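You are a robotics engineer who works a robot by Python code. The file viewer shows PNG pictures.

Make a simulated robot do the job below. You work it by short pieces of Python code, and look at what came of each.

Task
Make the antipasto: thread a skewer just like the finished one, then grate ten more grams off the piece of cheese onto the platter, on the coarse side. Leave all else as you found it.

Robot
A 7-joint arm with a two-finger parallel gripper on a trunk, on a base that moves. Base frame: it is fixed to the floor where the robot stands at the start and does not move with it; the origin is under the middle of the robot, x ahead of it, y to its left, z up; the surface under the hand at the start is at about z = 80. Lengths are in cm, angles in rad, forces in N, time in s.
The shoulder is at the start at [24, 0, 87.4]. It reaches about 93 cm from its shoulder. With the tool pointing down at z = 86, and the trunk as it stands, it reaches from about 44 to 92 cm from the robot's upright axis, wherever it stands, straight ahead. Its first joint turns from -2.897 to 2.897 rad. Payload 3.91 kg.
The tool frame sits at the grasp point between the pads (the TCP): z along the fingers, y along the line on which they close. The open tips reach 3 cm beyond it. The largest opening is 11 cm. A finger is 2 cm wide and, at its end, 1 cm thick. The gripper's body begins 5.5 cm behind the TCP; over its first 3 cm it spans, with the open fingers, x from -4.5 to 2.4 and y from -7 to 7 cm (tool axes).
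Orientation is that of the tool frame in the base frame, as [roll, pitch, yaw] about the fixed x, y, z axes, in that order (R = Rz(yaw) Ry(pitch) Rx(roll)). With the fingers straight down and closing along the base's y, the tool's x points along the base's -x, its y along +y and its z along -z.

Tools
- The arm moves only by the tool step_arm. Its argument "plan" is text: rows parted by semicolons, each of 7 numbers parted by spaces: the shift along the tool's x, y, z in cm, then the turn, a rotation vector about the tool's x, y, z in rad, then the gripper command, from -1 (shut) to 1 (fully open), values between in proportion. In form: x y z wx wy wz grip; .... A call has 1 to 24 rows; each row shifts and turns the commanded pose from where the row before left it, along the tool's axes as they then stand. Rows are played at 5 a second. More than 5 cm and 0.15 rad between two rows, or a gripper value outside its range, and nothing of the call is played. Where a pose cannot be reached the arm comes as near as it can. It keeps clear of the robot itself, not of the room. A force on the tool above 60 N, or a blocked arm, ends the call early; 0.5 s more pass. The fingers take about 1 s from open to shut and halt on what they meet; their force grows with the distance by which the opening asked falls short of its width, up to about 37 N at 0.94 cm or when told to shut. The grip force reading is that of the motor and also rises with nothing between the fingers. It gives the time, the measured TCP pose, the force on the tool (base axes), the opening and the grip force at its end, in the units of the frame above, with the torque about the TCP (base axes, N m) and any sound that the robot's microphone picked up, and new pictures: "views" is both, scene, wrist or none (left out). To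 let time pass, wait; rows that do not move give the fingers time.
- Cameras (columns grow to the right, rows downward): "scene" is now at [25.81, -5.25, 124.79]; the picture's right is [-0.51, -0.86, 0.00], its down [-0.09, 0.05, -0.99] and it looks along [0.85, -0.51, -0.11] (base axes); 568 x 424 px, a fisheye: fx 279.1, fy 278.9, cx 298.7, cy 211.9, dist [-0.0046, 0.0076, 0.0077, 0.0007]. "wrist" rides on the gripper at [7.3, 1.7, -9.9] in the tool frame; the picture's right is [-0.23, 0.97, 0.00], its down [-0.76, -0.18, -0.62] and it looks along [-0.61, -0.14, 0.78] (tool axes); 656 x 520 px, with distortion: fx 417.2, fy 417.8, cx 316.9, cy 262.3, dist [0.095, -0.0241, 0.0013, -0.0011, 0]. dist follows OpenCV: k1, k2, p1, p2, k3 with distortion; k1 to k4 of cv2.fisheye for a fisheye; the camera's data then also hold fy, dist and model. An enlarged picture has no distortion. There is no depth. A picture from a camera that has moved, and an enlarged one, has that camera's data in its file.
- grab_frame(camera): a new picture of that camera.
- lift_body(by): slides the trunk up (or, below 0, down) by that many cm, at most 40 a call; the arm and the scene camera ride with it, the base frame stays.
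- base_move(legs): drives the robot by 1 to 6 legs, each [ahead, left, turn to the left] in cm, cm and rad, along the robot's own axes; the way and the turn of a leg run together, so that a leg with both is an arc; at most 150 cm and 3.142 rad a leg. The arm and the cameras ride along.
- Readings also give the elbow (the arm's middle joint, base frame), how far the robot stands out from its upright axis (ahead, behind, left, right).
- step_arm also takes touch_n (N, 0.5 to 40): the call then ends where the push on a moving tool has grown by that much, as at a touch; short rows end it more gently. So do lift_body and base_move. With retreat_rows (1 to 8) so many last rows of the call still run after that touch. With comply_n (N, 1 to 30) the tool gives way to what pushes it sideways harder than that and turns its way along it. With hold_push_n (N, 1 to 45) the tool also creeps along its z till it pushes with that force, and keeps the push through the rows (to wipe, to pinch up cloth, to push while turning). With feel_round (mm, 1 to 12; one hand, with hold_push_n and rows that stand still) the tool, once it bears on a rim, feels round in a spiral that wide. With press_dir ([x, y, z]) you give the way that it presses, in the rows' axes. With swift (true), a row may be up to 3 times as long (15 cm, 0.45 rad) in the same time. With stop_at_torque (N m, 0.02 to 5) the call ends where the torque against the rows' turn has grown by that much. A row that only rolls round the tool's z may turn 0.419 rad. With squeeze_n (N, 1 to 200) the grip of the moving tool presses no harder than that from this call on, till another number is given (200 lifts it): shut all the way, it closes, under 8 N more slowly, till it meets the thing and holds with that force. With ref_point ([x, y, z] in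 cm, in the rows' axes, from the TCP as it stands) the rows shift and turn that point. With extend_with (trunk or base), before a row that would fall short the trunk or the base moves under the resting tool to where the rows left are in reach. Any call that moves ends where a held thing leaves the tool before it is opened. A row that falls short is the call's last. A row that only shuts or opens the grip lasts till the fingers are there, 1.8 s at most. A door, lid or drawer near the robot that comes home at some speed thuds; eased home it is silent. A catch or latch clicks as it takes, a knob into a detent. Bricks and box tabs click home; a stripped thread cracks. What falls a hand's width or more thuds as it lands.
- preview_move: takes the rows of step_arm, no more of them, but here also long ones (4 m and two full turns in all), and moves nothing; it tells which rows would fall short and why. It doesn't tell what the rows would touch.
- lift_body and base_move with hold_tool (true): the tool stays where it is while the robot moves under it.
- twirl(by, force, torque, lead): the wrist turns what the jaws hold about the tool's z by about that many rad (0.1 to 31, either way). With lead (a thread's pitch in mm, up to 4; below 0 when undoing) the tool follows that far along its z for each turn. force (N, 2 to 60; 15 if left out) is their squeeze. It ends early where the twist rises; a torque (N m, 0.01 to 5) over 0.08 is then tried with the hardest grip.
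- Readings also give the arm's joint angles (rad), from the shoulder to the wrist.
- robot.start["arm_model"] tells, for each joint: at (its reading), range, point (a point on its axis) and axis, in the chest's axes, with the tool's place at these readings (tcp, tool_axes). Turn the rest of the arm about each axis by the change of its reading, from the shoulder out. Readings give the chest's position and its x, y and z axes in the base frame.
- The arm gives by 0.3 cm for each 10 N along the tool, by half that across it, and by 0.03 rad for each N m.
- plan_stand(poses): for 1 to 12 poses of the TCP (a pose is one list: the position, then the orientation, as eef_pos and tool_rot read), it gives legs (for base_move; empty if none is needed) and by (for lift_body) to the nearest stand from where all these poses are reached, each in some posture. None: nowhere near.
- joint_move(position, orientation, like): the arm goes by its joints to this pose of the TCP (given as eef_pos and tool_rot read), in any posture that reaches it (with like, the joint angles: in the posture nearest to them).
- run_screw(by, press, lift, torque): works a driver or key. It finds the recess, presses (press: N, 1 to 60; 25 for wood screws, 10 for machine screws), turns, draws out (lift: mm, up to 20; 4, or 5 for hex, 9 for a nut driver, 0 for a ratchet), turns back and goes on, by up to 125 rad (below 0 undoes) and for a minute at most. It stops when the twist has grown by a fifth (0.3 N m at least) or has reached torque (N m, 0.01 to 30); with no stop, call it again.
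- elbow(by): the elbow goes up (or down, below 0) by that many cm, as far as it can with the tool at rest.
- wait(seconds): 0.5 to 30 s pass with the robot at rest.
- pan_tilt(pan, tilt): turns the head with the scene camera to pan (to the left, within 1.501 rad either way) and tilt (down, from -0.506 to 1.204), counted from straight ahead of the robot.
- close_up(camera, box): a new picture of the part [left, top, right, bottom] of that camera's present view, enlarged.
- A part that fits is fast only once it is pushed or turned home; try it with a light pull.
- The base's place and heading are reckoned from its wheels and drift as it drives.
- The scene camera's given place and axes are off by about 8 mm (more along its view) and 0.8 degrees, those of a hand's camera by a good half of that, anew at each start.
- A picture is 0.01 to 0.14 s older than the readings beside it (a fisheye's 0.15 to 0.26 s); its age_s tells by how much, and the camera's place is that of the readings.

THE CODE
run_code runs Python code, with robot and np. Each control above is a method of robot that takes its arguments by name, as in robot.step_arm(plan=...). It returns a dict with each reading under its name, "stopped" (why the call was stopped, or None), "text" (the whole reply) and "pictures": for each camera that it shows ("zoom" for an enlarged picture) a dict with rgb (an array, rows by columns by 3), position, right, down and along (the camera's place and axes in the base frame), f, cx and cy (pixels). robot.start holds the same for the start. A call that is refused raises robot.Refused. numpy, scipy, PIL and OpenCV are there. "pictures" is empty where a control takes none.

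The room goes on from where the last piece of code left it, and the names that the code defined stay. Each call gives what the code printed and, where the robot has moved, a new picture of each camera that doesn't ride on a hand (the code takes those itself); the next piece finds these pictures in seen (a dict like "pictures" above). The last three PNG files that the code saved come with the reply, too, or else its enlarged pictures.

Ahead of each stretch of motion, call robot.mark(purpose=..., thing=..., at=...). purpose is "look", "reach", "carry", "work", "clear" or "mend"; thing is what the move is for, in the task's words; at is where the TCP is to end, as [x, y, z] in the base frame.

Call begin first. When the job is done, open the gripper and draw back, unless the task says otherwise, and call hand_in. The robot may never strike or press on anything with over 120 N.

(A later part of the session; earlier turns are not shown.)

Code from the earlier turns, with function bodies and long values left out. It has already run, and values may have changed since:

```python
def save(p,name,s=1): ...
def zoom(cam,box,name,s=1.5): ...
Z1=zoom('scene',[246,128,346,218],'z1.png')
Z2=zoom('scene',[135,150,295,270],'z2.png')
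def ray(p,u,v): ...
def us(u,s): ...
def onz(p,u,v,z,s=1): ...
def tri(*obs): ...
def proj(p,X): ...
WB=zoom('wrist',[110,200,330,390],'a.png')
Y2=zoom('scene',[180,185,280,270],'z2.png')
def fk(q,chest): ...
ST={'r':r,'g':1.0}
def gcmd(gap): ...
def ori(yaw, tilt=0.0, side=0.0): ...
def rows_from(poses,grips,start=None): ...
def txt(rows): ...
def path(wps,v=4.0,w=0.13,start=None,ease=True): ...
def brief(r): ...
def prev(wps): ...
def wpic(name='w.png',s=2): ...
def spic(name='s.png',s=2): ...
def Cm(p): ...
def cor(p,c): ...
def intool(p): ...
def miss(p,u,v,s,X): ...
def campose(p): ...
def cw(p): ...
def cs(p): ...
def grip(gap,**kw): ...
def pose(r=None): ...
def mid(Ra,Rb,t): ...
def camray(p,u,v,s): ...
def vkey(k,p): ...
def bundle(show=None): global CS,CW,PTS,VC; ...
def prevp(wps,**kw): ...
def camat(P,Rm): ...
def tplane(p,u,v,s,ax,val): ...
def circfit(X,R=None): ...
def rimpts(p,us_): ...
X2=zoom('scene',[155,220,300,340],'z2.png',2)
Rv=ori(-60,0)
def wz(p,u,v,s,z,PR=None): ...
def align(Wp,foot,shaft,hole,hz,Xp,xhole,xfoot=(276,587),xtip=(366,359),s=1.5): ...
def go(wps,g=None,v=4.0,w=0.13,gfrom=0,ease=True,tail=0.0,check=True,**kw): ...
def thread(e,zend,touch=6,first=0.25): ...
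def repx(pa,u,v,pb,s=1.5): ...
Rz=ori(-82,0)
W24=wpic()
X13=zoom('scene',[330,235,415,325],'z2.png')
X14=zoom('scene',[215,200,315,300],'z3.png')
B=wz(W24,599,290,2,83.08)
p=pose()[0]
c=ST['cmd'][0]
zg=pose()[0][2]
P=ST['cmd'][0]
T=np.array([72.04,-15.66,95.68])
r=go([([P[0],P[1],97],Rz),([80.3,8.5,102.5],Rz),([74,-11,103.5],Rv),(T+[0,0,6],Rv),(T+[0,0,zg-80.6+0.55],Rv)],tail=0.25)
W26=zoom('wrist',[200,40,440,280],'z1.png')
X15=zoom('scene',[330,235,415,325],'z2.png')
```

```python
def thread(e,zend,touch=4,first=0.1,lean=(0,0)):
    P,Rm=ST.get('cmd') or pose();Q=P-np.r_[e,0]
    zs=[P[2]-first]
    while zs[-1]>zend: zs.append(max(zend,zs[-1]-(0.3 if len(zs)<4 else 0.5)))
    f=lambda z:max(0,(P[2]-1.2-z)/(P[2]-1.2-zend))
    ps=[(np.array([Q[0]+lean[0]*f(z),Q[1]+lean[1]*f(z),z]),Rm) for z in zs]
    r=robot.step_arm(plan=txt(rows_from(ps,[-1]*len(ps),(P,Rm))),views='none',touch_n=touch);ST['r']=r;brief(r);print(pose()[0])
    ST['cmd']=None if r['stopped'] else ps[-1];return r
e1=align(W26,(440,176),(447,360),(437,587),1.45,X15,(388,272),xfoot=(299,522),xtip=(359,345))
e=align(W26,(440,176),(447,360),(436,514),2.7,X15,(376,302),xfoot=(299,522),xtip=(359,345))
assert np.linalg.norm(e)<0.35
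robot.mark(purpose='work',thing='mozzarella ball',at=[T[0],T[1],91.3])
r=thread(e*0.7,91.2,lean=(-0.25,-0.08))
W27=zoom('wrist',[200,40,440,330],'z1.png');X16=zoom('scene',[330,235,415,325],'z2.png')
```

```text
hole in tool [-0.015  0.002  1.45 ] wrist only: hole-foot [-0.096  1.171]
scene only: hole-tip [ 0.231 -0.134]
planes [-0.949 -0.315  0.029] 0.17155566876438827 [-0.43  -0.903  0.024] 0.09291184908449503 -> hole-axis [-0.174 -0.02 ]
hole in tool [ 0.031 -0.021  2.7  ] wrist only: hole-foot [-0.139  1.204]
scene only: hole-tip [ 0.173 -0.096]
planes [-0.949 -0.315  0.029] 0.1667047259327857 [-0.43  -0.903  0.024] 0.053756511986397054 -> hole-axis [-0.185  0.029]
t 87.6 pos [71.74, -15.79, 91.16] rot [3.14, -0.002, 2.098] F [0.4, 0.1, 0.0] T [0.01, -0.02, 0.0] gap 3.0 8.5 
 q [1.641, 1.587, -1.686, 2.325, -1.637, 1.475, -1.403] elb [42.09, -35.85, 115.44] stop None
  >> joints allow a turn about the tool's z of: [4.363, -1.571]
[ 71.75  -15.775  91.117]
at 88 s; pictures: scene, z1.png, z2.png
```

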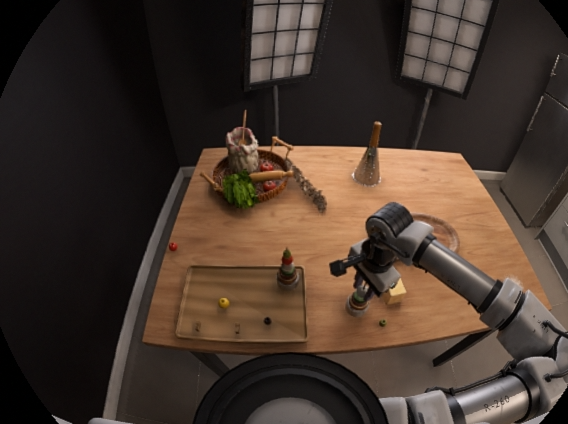

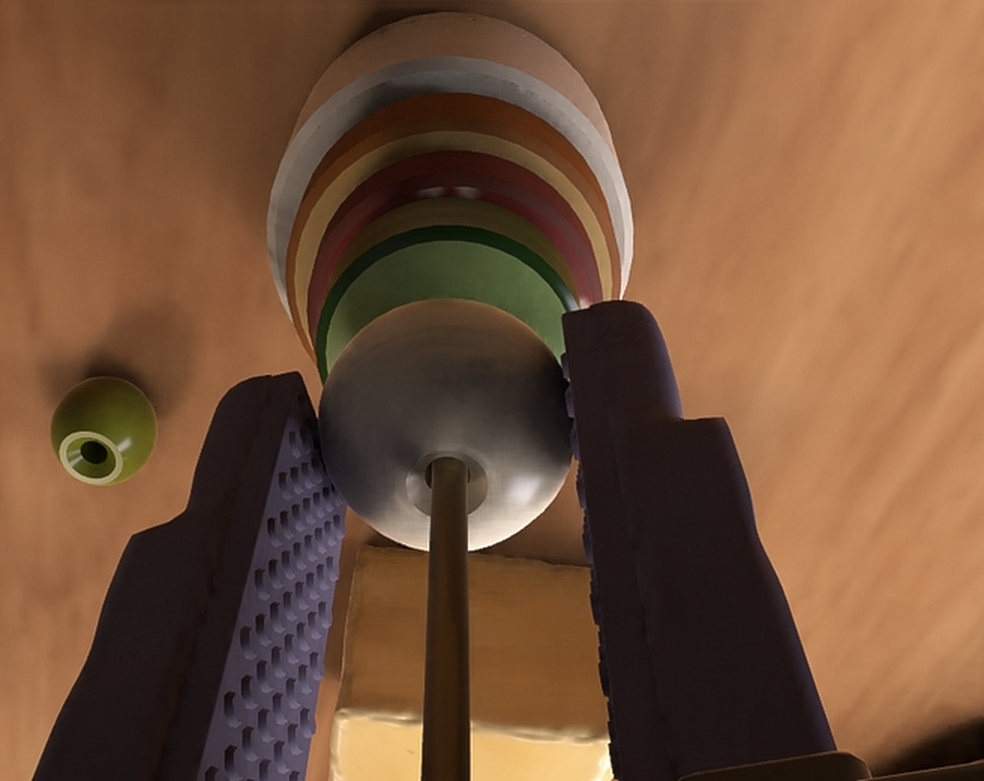

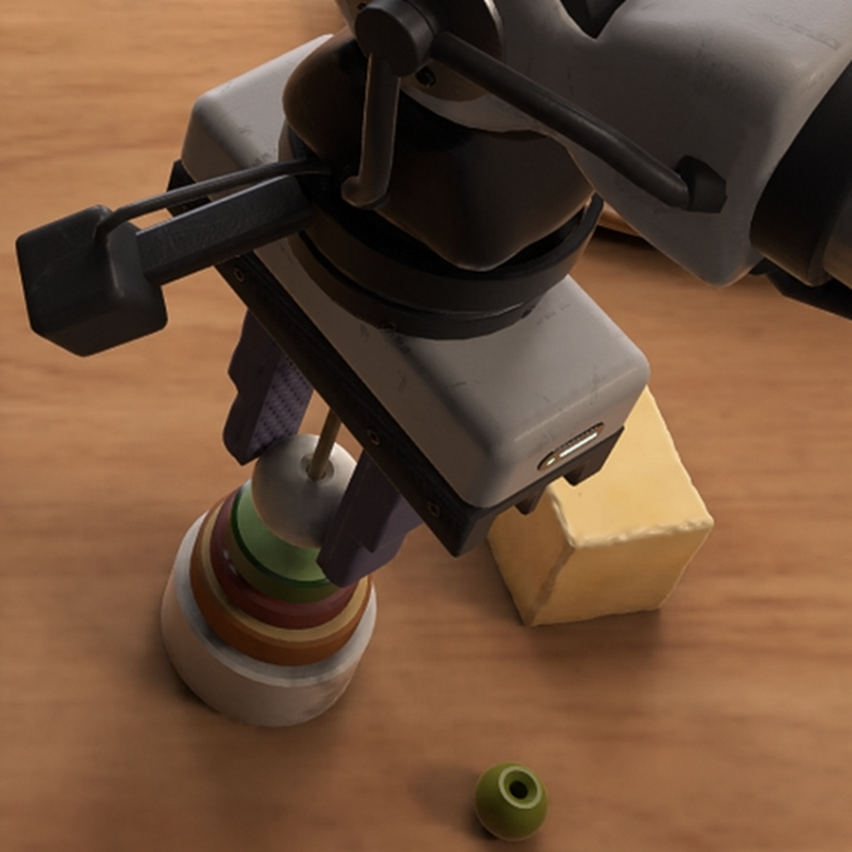

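```python
robot.mark(purpose='clear',thing='mozzarella ball',at=[T[0],T[1],101])
r=grip(4.5)
P=ST['cmd'][0]
robot.mark(purpose='reach',thing='red tomato',at=[88.8,37.25,83.55])
r=go([([P[0],P[1],99.5],Rv),([P[0]+2,P[1]+6,103.5],Rv),([81,13,102],Rv),([88.2,35.4,93.5],Rv),([88.8,37.25,88.5],Rv)])
W28=wpic();X17=zoom('scene',[330,235,415,325],'z2.png')
PL0=zoom('scene',[362,195,466,280],'z3.png',2)
```

```text
t 88.2 pos [71.83, -15.78, 91.29] rot [3.14, -0.002, 2.098] F [0.0, -0.6, -1.7] T [-0.03, -0.01, 0.0] gap 4.51 0.0 
 q [1.641, 1.588, -1.684, 2.327, -1.634, 1.475, -1.403] elb [42.03, -36.08, 115.13] stop None
  >> mean force: [0.43, -0.22, 0.0]
  >> joints allow a turn about the tool's z of: [4.363, -1.571]
t 92.3 pos [88.63, 37.57, 88.65] rot [-3.141, -0.002, 2.098] F [0.3, 0.0, -0.6] T [0.01, 0.0, 0.0] gap 4.51 0.2 
 q [-0.002, 1.604, -1.777, 1.333, -1.487, 1.379, -0.766] elb [76.65, 4.01, 115.88] stop None
  >> joints allow a turn about the tool's z of: [3.84, -2.094]
 err [-0.126  0.246  0.15 ] [0.001 0.002 0.002] rows 18
at 92 s; pictures: scene, w.png, z2.png, z3.png
```

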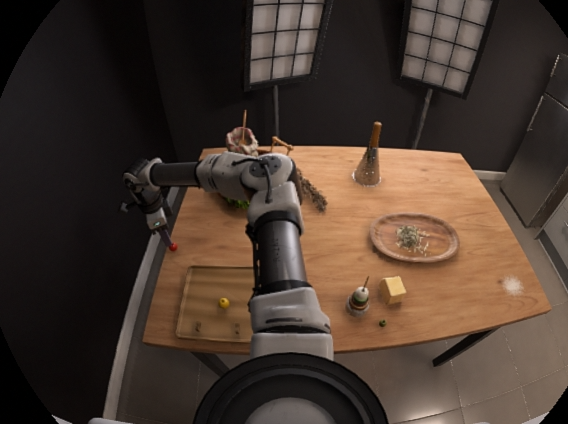

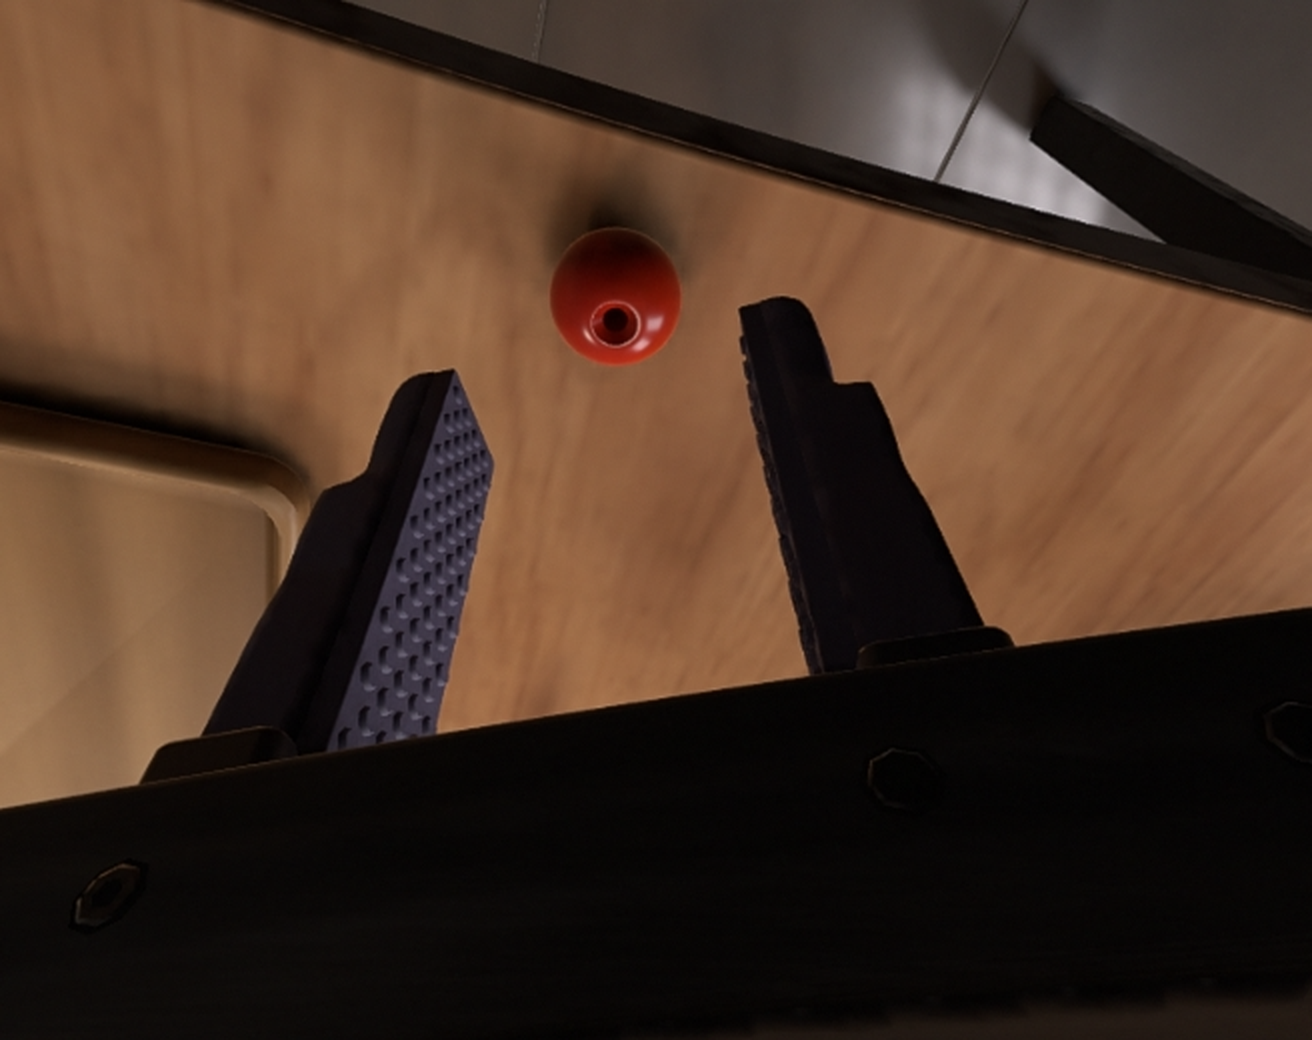

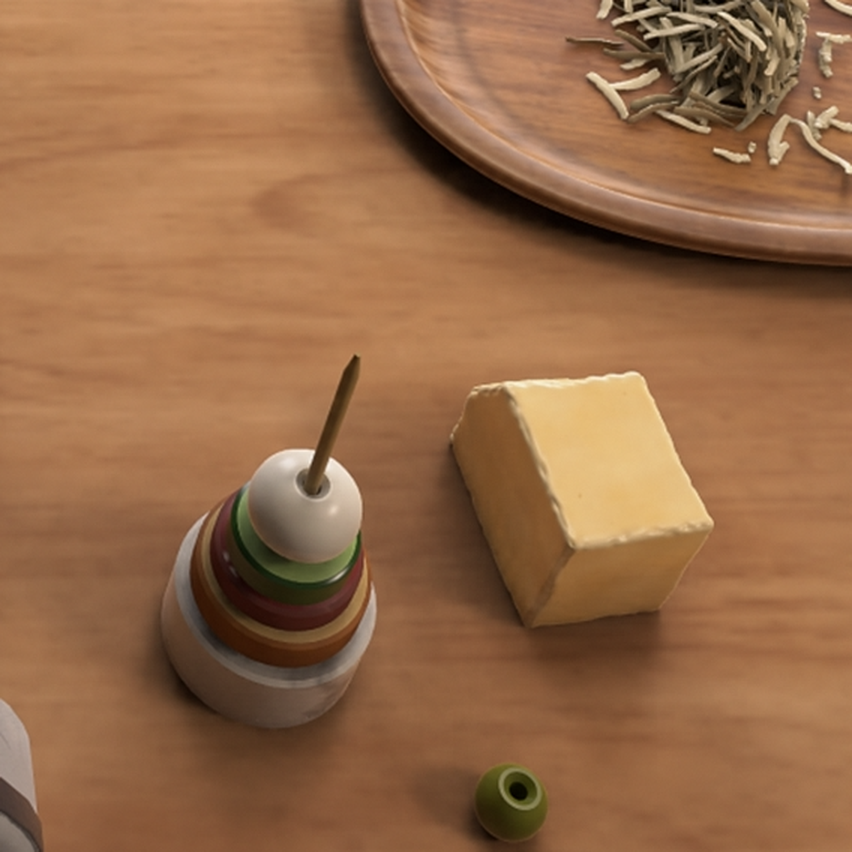

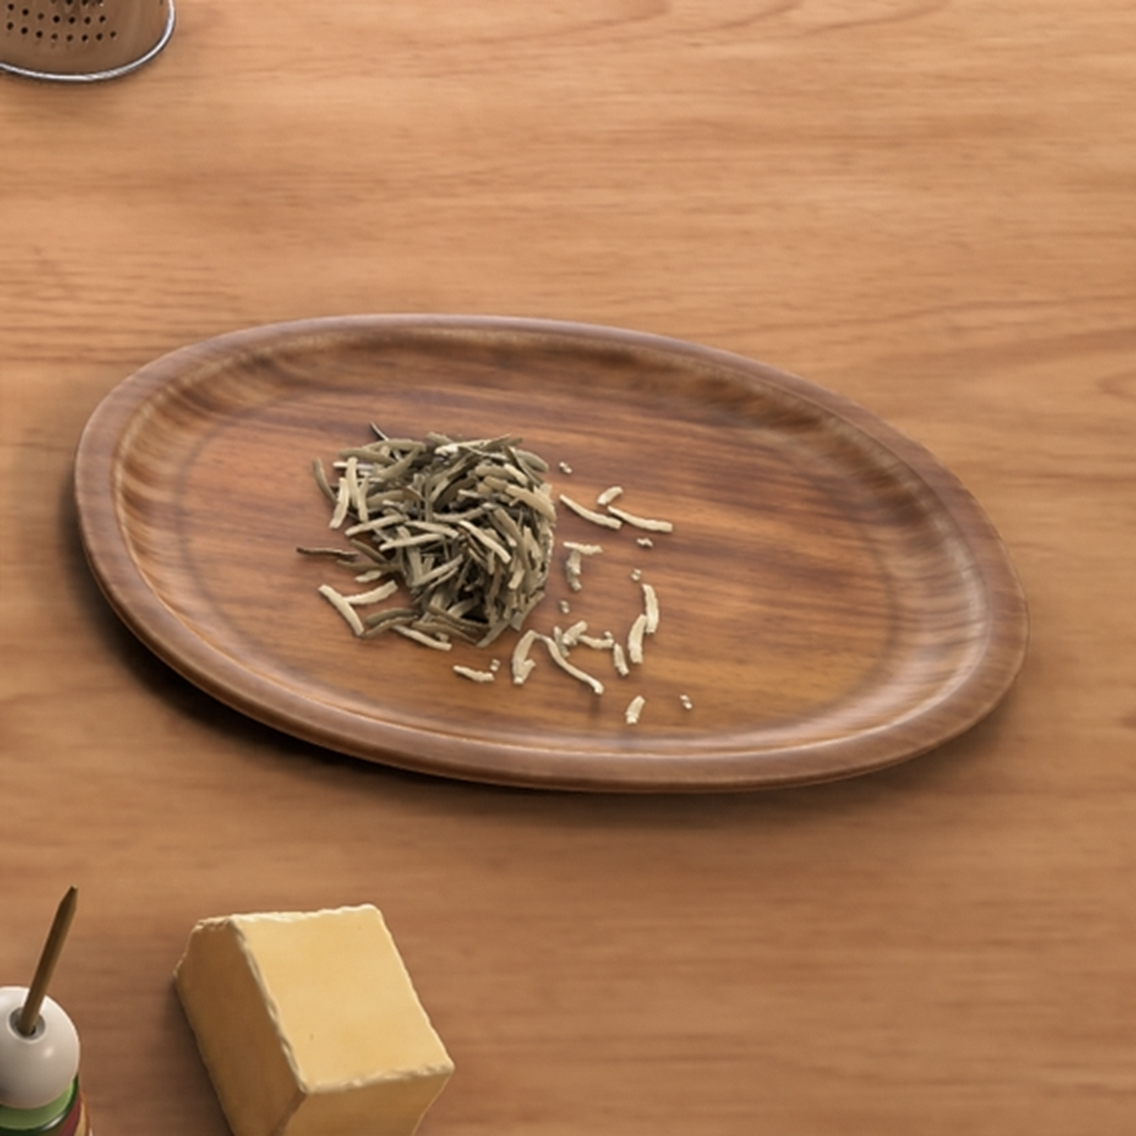

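```python
G4=zoom('scene',[335,115,405,190],'z3.png',2)
tp=onz(cs(X17),357,355,95.68,1.5);print('tip',tp)
B=wz(W28,616,324,2,82.3);print(B,wz(W28,616,296,2,81.15),pose()[0])
p=pose()[0];c=ST['cmd'][0];dd=0.5*(p-c)
r=go([([B[0]-dd[0],B[1]-dd[1],83.45],Rv)],g=gcmd(4.0),v=1.6)
r=grip(0,squeeze_n=10);zg=pose()[0][2];print(pose()[0])
assert 2.2<r['finger_gap']<3
P=ST['cmd'][0]
T=tp+[0.08,-0.03,0]
robot.mark(purpose='carry',thing='red tomato',at=[T[0],T[1],99.7])
r=go([(P+[-0.2,-0.3,6],Rv),([81,13,102],Rv),([73.7,-10,103.5],Rv),(T+[0,0,5.7],Rv),(T+[0,0,zg-80+0.55],Rv)],tail=0.25)
W29=zoom('wrist',[200,40,440,280],'z1.png');X18=zoom('scene',[330,235,415,325],'z2.png')
```

```text
tip [ 71.786 -15.637  95.68 ]
[88.852 37.159 82.3  ] [88.815 37.235 81.15 ] [88.674 37.496 88.65 ]
t 93.8 pos [88.82, 36.97, 83.49] rot [-3.141, -0.002, 2.098] F [0.8, -0.5, -0.2] T [0.04, -0.02, -0.03] gap 3.9 0.1 
 q [-0.01, 1.536, -1.826, 1.299, -1.536, 1.314, -0.78] elb [76.52, 4.43, 113.11] stop None
  >> joints allow a turn about the tool's z of: [3.84, -2.094]
 err [-0.096  0.044  0.094] [0.002 0.002 0.002] rows 4
t 95.0 pos [88.82, 36.99, 83.49] rot [-3.141, -0.002, 2.098] F [0.1, -0.3, 0.2] T [0.04, 0.0, -0.01] gap 2.71 8.3 
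 q [-0.01, 1.536, -1.826, 1.299, -1.536, 1.314, -0.78] elb [76.52, 4.43, 113.11] stop None
  >> mean force: [-0.24, -0.17, -0.04]
  >> joints allow a turn about the tool's z of: [3.84, -2.094]
[88.814 37.099 83.549]
t 99.1 pos [71.81, -15.86, 99.59] rot [-3.141, -0.002, 2.098] F [-0.5, -0.3, 0.5] T [-0.04, -0.06, 0.02] gap 2.69 8.5 
 q [1.655, 1.691, -1.47, 2.314, -1.412, 1.562, -1.424] elb [41.73, -35.73, 120.17] stop None
  >> joints allow a turn about the tool's z of: [3.142, -1.571]
 err [-0.049 -0.215 -0.135] [0.002 0.001 0.003] rows 19
at 99 s; pictures: scene, z3.png, z1.png, z2.png
```

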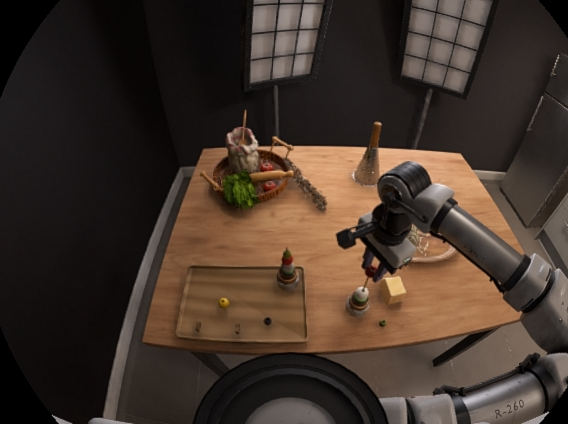

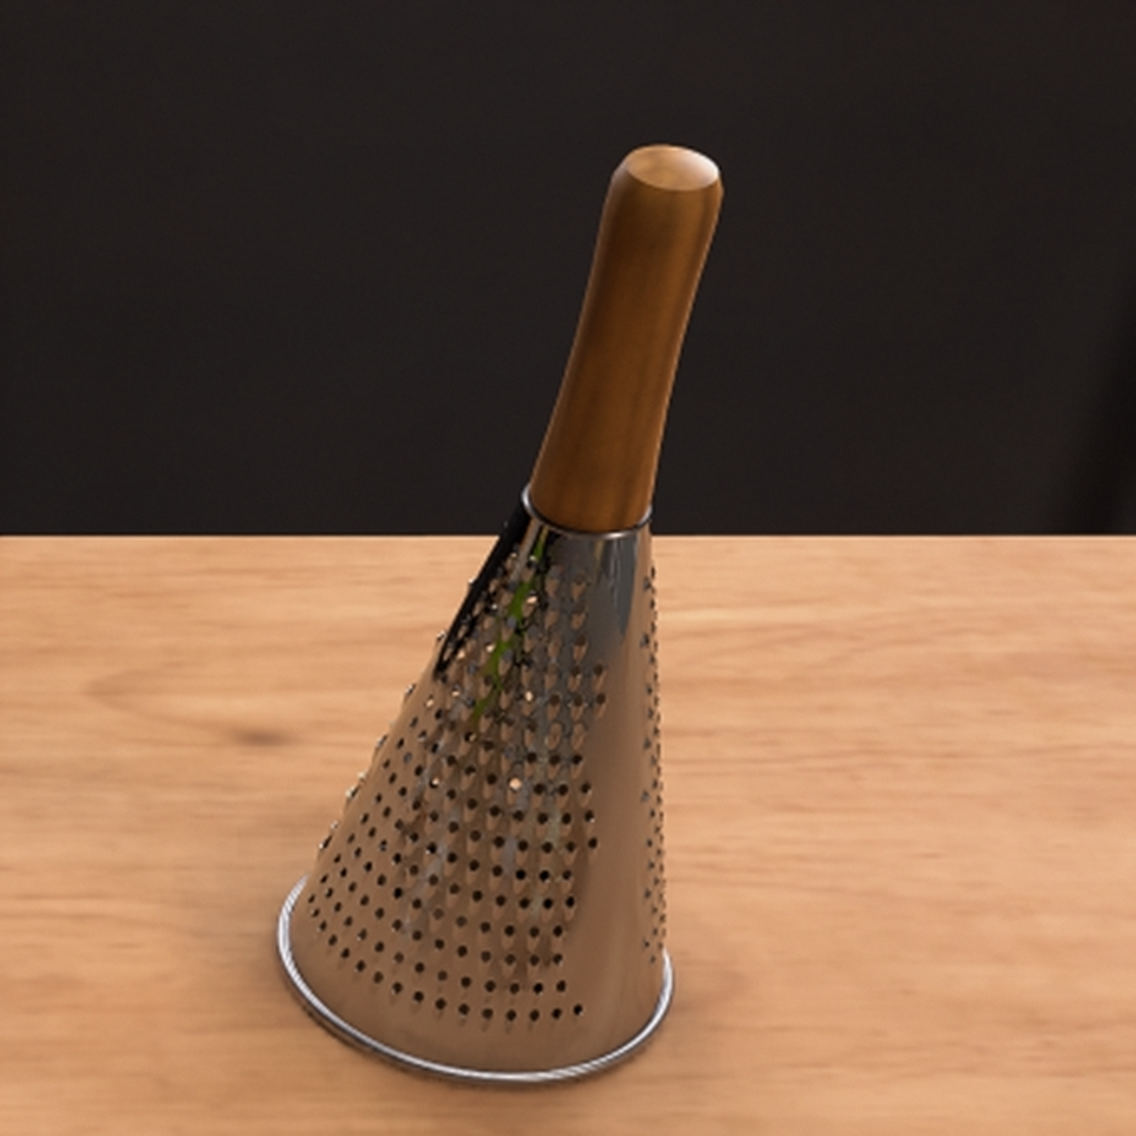

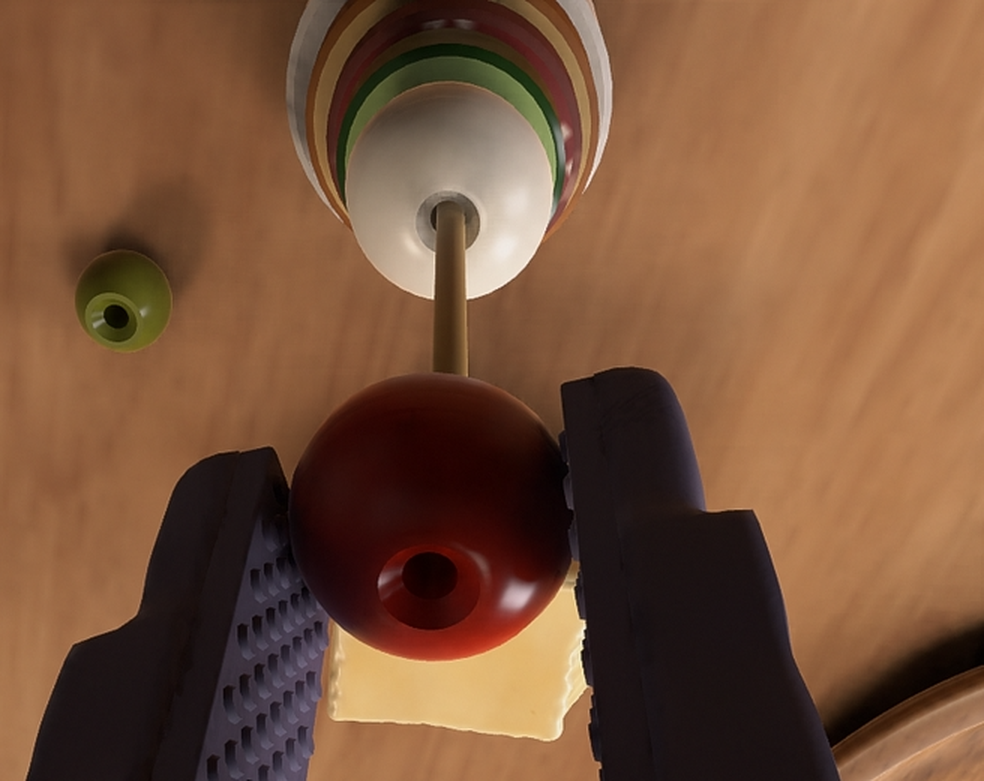

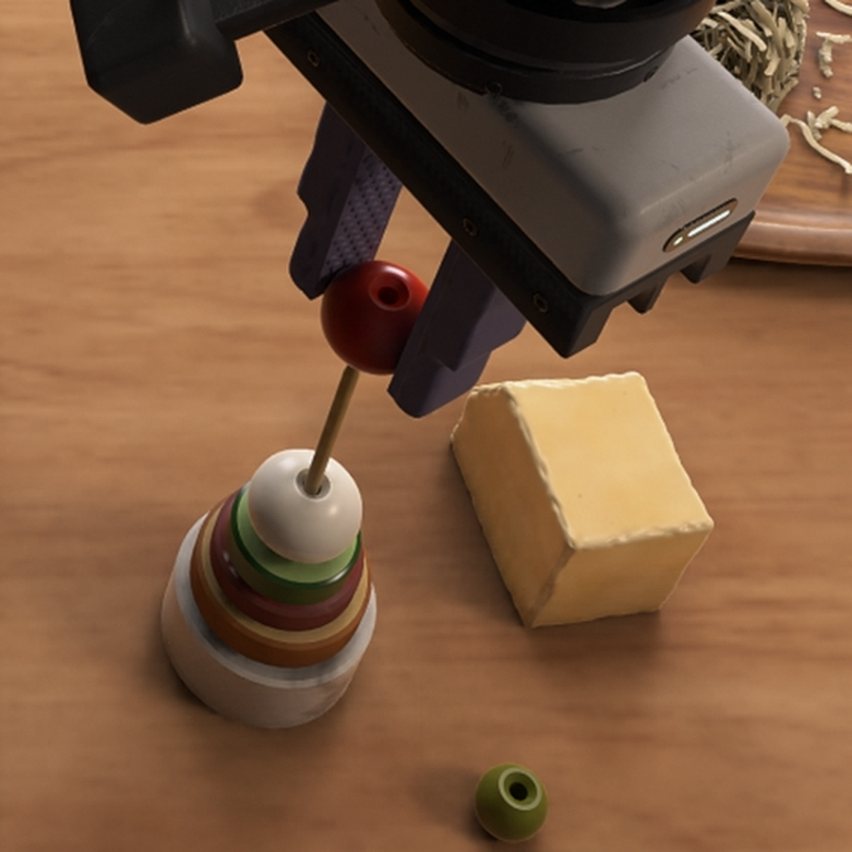

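```python
e1=align(W29,(450,222),(451,372),(429,586),1.25,X18,(389,290),xfoot=(315,483),xtip=(357,355))
e=align(W29,(450,222),(451,372),(430,516),2.4,X18,(378,317),xfoot=(315,483),xtip=(357,355))
dd=(pose()[0]-ST['cmd'][0])[:2];print(dd)
assert np.linalg.norm(e)<0.4
robot.mark(purpose='work',thing='red tomato',at=[T[0],T[1],93.1])
r=thread(0.8*e-0.4*dd,93.15,lean=(-0.12,-0.05))
W30=zoom('wrist',[200,40,440,330],'z1.png');X19=zoom('scene',[330,235,415,325],'z2.png')
```

```text
hole in tool [ 0.138 -0.031  1.25 ] wrist only: hole-foot [-0.565  1.915]
scene only: hole-tip [ 0.176 -0.251]
planes [-0.957 -0.288  0.014] 0.21165007656402393 [-0.423 -0.906  0.03 ] 0.23396325608309398 -> hole-axis [-0.167 -0.18 ]
hole in tool [ 0.192 -0.034  2.4  ] wrist only: hole-foot [-0.597  1.961]
scene only: hole-tip [ 0.133 -0.22 ]
planes [-0.957 -0.288  0.014] 0.2120591273029518 [-0.423 -0.906  0.03 ] 0.18973206103616921 -> hole-axis [-0.184 -0.123]
[-0.049 -0.215]
t 102.6 pos [71.86, -15.73, 93.12] rot [-3.141, -0.002, 2.098] F [-0.1, -0.2, -1.0] T [0.01, 0.03, -0.02] gap 2.69 9.1 
 q [1.644, 1.613, -1.634, 2.328, -1.581, 1.496, -1.405] elb [41.64, -35.85, 116.62] stop None
  >> joints allow a turn about the tool's z of: [4.363, -1.571]
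[ 71.839 -15.745  93.188]
at 103 s; pictures: scene, z1.png, z2.png
```

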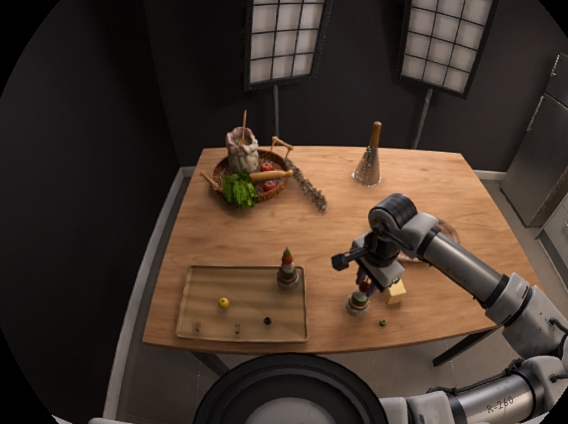

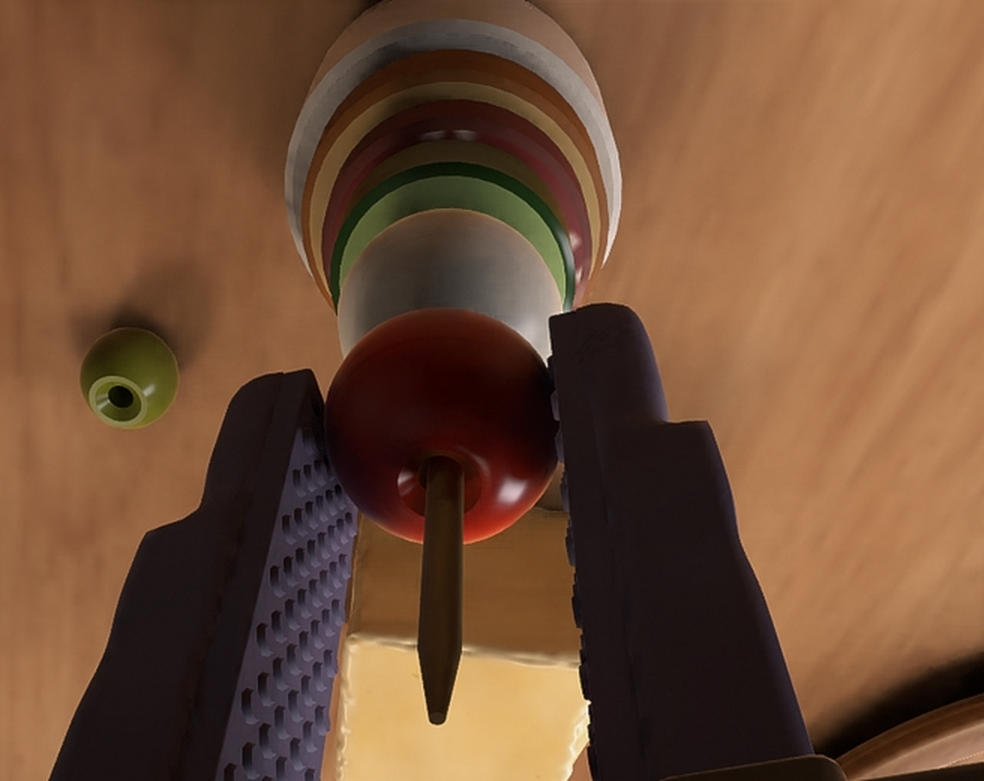

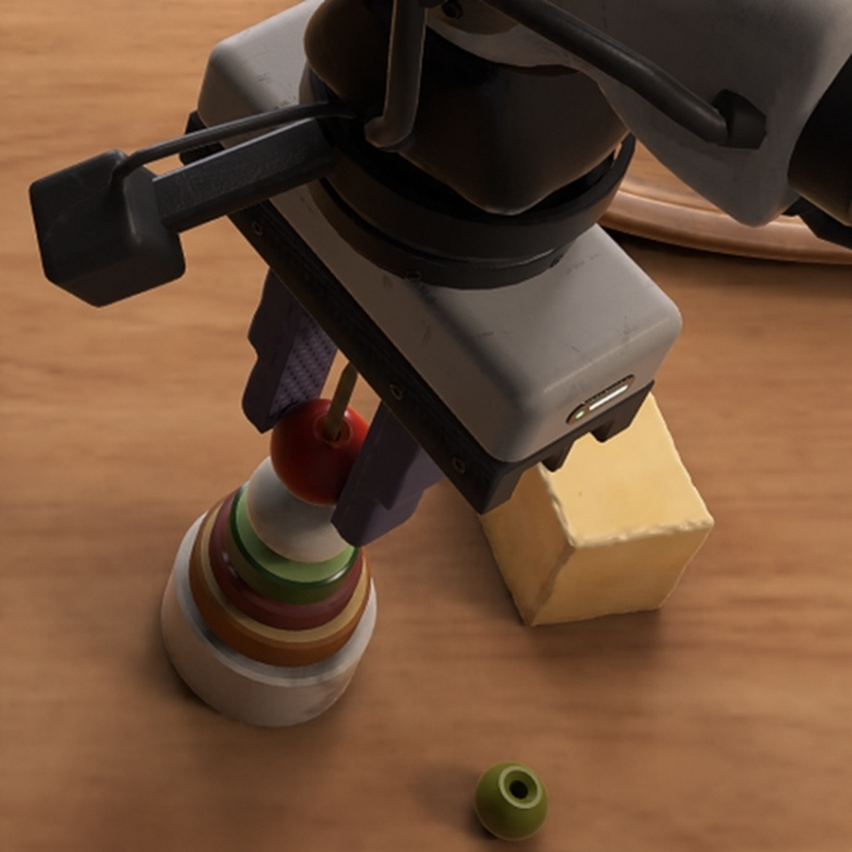

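```python
robot.mark(purpose='clear',thing='red tomato',at=[T[0],T[1],100])
r=grip(4.0)
P=ST['cmd'][0];Ro=ori(-75,-15);O=np.array([66.47,-21.92,81.03])
robot.mark(purpose='reach',thing='green olive',at=list(O-2.55*Ro[:,2]))
A=O-2.55*Ro[:,2]
r=go([([P[0],P[1],99.6],Rv),([68.5,-20.3,100.3],mid(Rv,Ro,0.6)),(A+[0,0,11],Ro),(A+[0,0,4.5],Ro)],v=3.5)
W31=wpic();X20=zoom('scene',[330,245,425,340],'z2.png')
```

```text
t 103.2 pos [71.73, -15.82, 93.17] rot [-3.141, -0.002, 2.098] F [-0.7, -0.7, 0.0] T [0.0, 0.0, 0.0] gap 4.0 0.0 
 q [1.646, 1.613, -1.634, 2.332, -1.581, 1.496, -1.405] elb [41.64, -35.85, 116.62] stop None
  >> mean force: [0.13, 0.16, -0.22]
  >> joints allow a turn about the tool's z of: [4.363, -1.571]
t 105.2 pos [66.85, -22.65, 87.63] rot [3.141, -0.263, 1.834] F [-0.3, -0.6, -0.1] T [-0.01, 0.02, -0.02] gap 4.0 0.0 
 q [1.895, 1.471, -1.737, 2.168, -1.482, 1.485, -1.562] elb [33.0, -34.83, 111.21] stop None
  >> joints allow a turn about the tool's z of: [4.538, -1.396]
 err [ 0.178 -0.093 -0.328] [0.002 0.    0.001] rows 8
at 105 s; pictures: scene, w.png, z2.png
```

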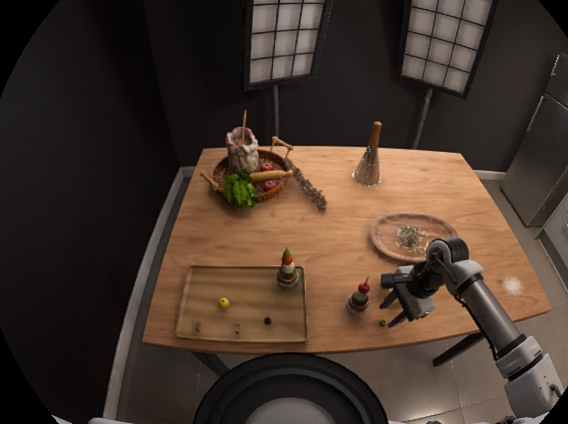

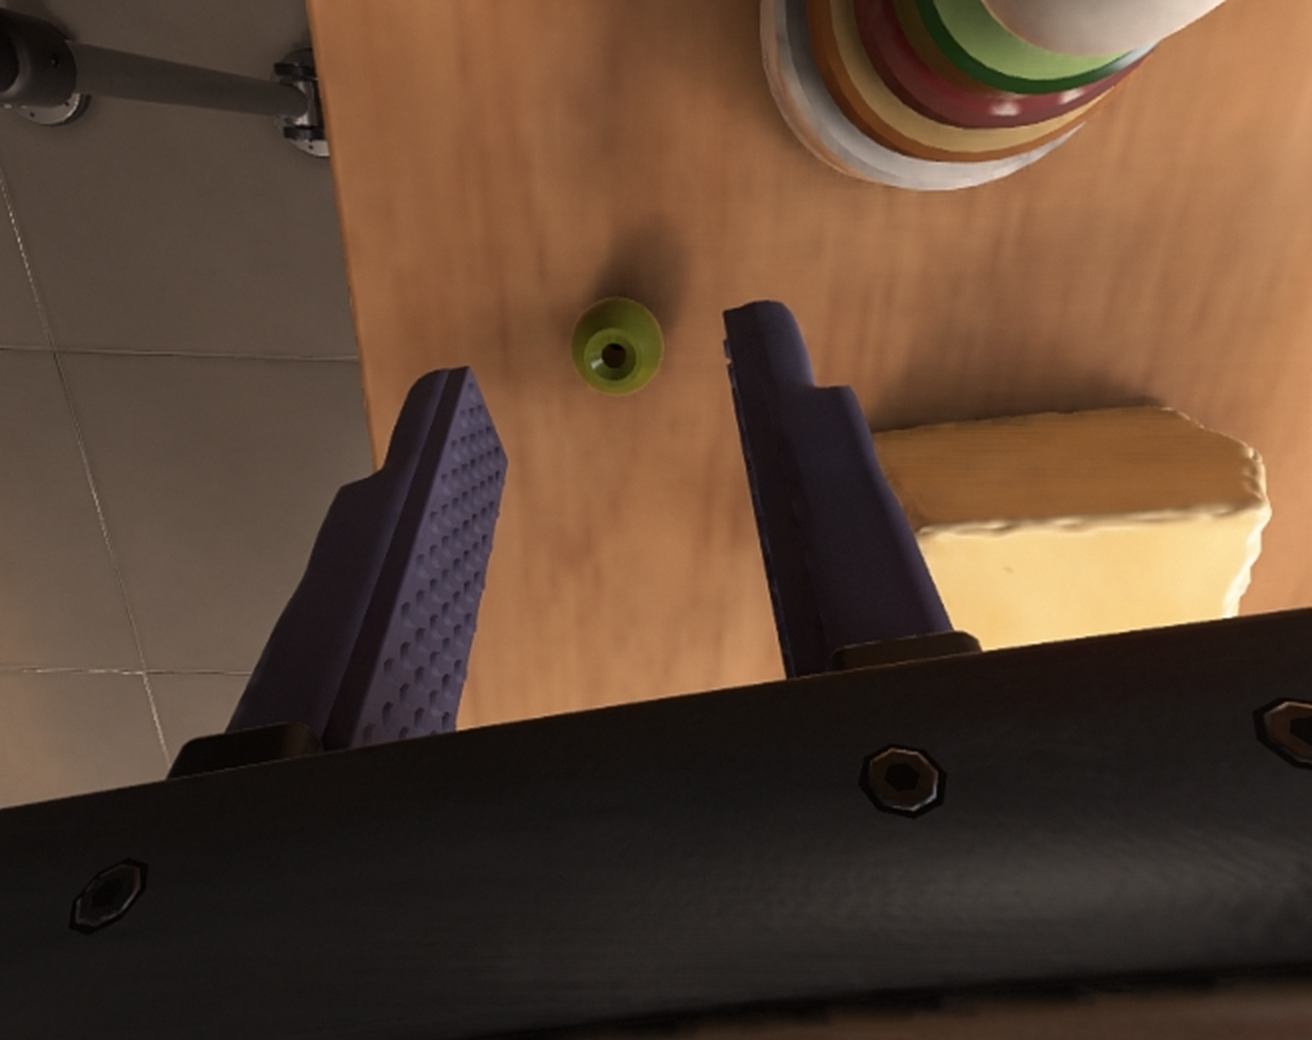

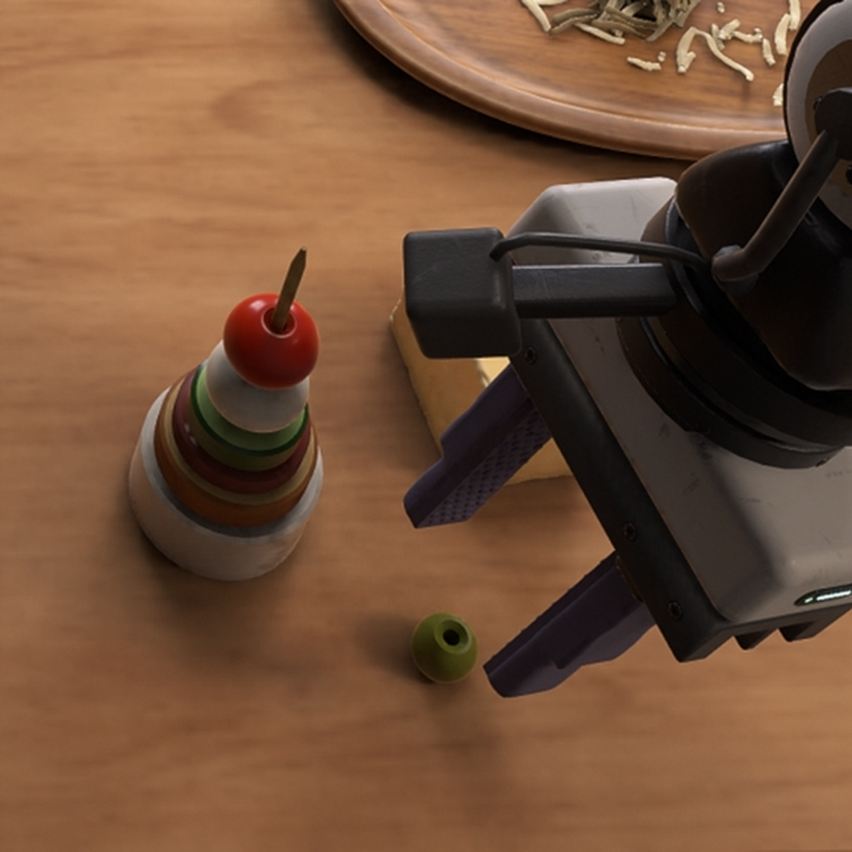

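```python
tp=onz(cs(X20),304,248,95.68,1.5);print('tip',tp)
B=wz(W31,613,358,2,82.05);print(B)
A=np.array([B[0]-0.05,B[1]+0.03,81.03+0.12])-2.55*Ro[:,2]
r=go([(A,Ro)],g=gcmd(3.3),v=1.6)
r=grip(0,squeeze_n=10);P,Rm=pose();OT=Rm.T@(np.array([B[0],B[1],80.0])-P);OT[1]=0;print(OT)
assert 1.5<r['finger_gap']<2.3
T=tp+[0.06,-0.02,0];Q=T-Ro@OT
robot.mark(purpose='carry',thing='green olive',at=list(Q+[0,0,0.5]))
r=go([(A+[0,0,14],Ro),([68.2,-20.6,101.5],Ro),(Q+[0,0,2.2],Ro),(Q+[0,0,0.55],Ro)],tail=0.25,v=3.5)
W32=zoom('wrist',[200,100,440,340],'z1.png');X21=zoom('scene',[330,235,415,325],'z2.png')
```

```text
tip [ 71.647 -15.552  95.68 ]
[ 66.485 -21.964  82.05 ]
t 106.5 pos [66.67, -22.65, 83.47] rot [3.141, -0.265, 1.837] F [-0.1, -0.5, -0.3] T [-0.04, -0.01, 0.0] gap 3.39 0.1 
 q [1.899, 1.412, -1.822, 2.138, -1.574, 1.447, -1.585] elb [32.91, -34.42, 108.75] stop None
  >> joints allow a turn about the tool's z of: [4.538, -1.396]
 err [ 0.051 -0.07  -0.087] [0.003 0.001 0.004] rows 4
t 108.0 pos [66.67, -22.65, 83.46] rot [3.141, -0.265, 1.837] F [0.1, 0.3, 0.5] T [0.01, 0.01, 0.04] gap 1.85 8.4 
 q [1.899, 1.412, -1.822, 2.138, -1.574, 1.447, -1.585] elb [32.91, -34.42, 108.75] stop None
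  >> mean force: [0.01, -0.13, -0.13]
  >> joints allow a turn about the tool's z of: [4.538, -1.396]
[-0.246  0.     3.577]
t 110.3 pos [71.77, -16.3, 99.78] rot [3.141, -0.265, 1.837] F [0.4, 0.4, -0.6] T [-0.02, 0.01, 0.02] gap 1.85 8.4 
 q [1.696, 1.623, -1.471, 2.19, -1.213, 1.557, -1.325] elb [39.89, -35.94, 117.35] stop None
  >> joints allow a turn about the tool's z of: [2.094, -1.745]
 err [-0.145 -0.085  0.014] [0.003 0.001 0.004] rows 9
at 110 s; pictures: scene, z1.png, z2.png
```

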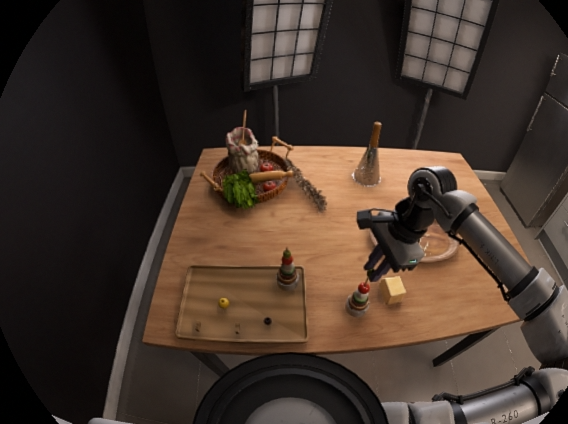

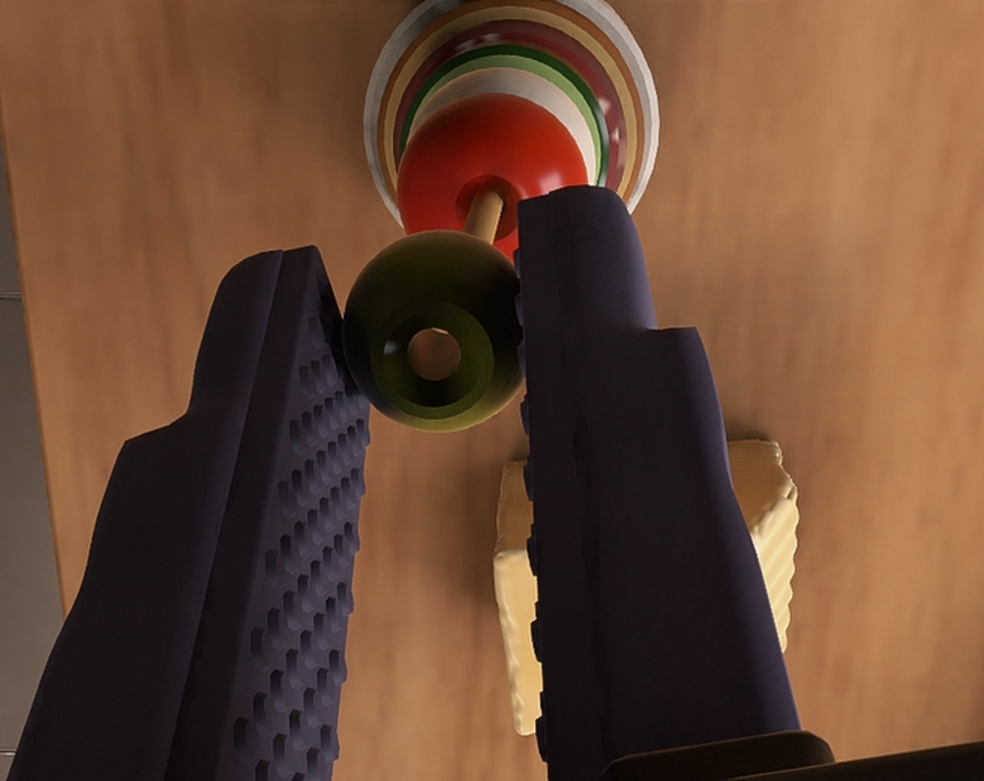

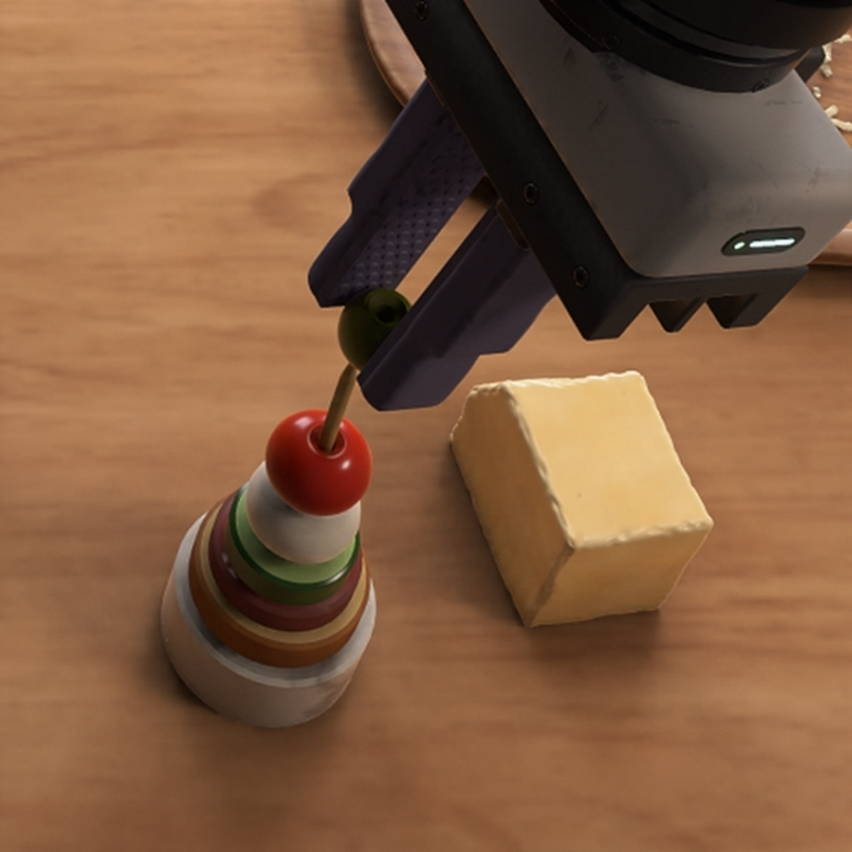

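```python
P,Rm=pose();zb=(P+Rm@OT)[2];print(zb)
top=wz(W32,432,362,1.5,zb+2.05);cen=wz(W32,435.5,331,1.5,zb+1.03);bot=2*cen-top;ft=wz(W32,488,205,1.5,91.62)
print('wrist top',top,'cen',cen,'bot',bot,'skewer@tomato',ft)
xt=repx(X20,304,248,X21)
print('scene top',onz(cs(X21),387,309,zb+2.05,1.5),'cen',onz(cs(X21),376,329,zb+1.03,1.5),'tip',onz(cs(X21),*xt,95.68,1.5),'skewer@tomato',onz(cs(X21),327,440,91.62,1.5))
```

```text
96.24626658560173
wrist top [ 71.58  -15.694  98.296] cen [ 71.527 -15.691  97.276] bot [ 71.475 -15.689  96.256] skewer@tomato [ 71.769 -15.515  91.62 ]
scene top [ 71.481 -15.756  98.296] cen [ 71.55  -15.718  97.276] tip [ 71.696 -15.565  95.68 ] skewer@tomato [ 71.66  -15.646  91.62 ]
at 110 s; pictures: none, as the robot has not moved
```

```python
robot.mark(purpose='work',thing='green olive',at=[Q[0],Q[1],95.35])
r=thread(np.array([-0.15,-0.13]),95.35,lean=(-0.06,-0.1))
W33=zoom('wrist',[200,100,440,340],'z1.png');X22=zoom('scene',[330,235,415,325],'z2.png')
```

```text
t 113.0 pos [71.79, -16.33, 95.35] rot [3.14, -0.263, 1.837] F [0.4, -0.7, 0.3] T [-0.02, 0.04, 0.02] gap 1.85 9.2 
 q [1.693, 1.573, -1.571, 2.196, -1.312, 1.504, -1.335] elb [40.17, -36.08, 115.22] stop None
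  >> joints allow a turn about the tool's z of: [2.967, -1.745]
[ 71.872 -16.344  95.389]
at 113 s; pictures: scene, z1.png, z2.png
```

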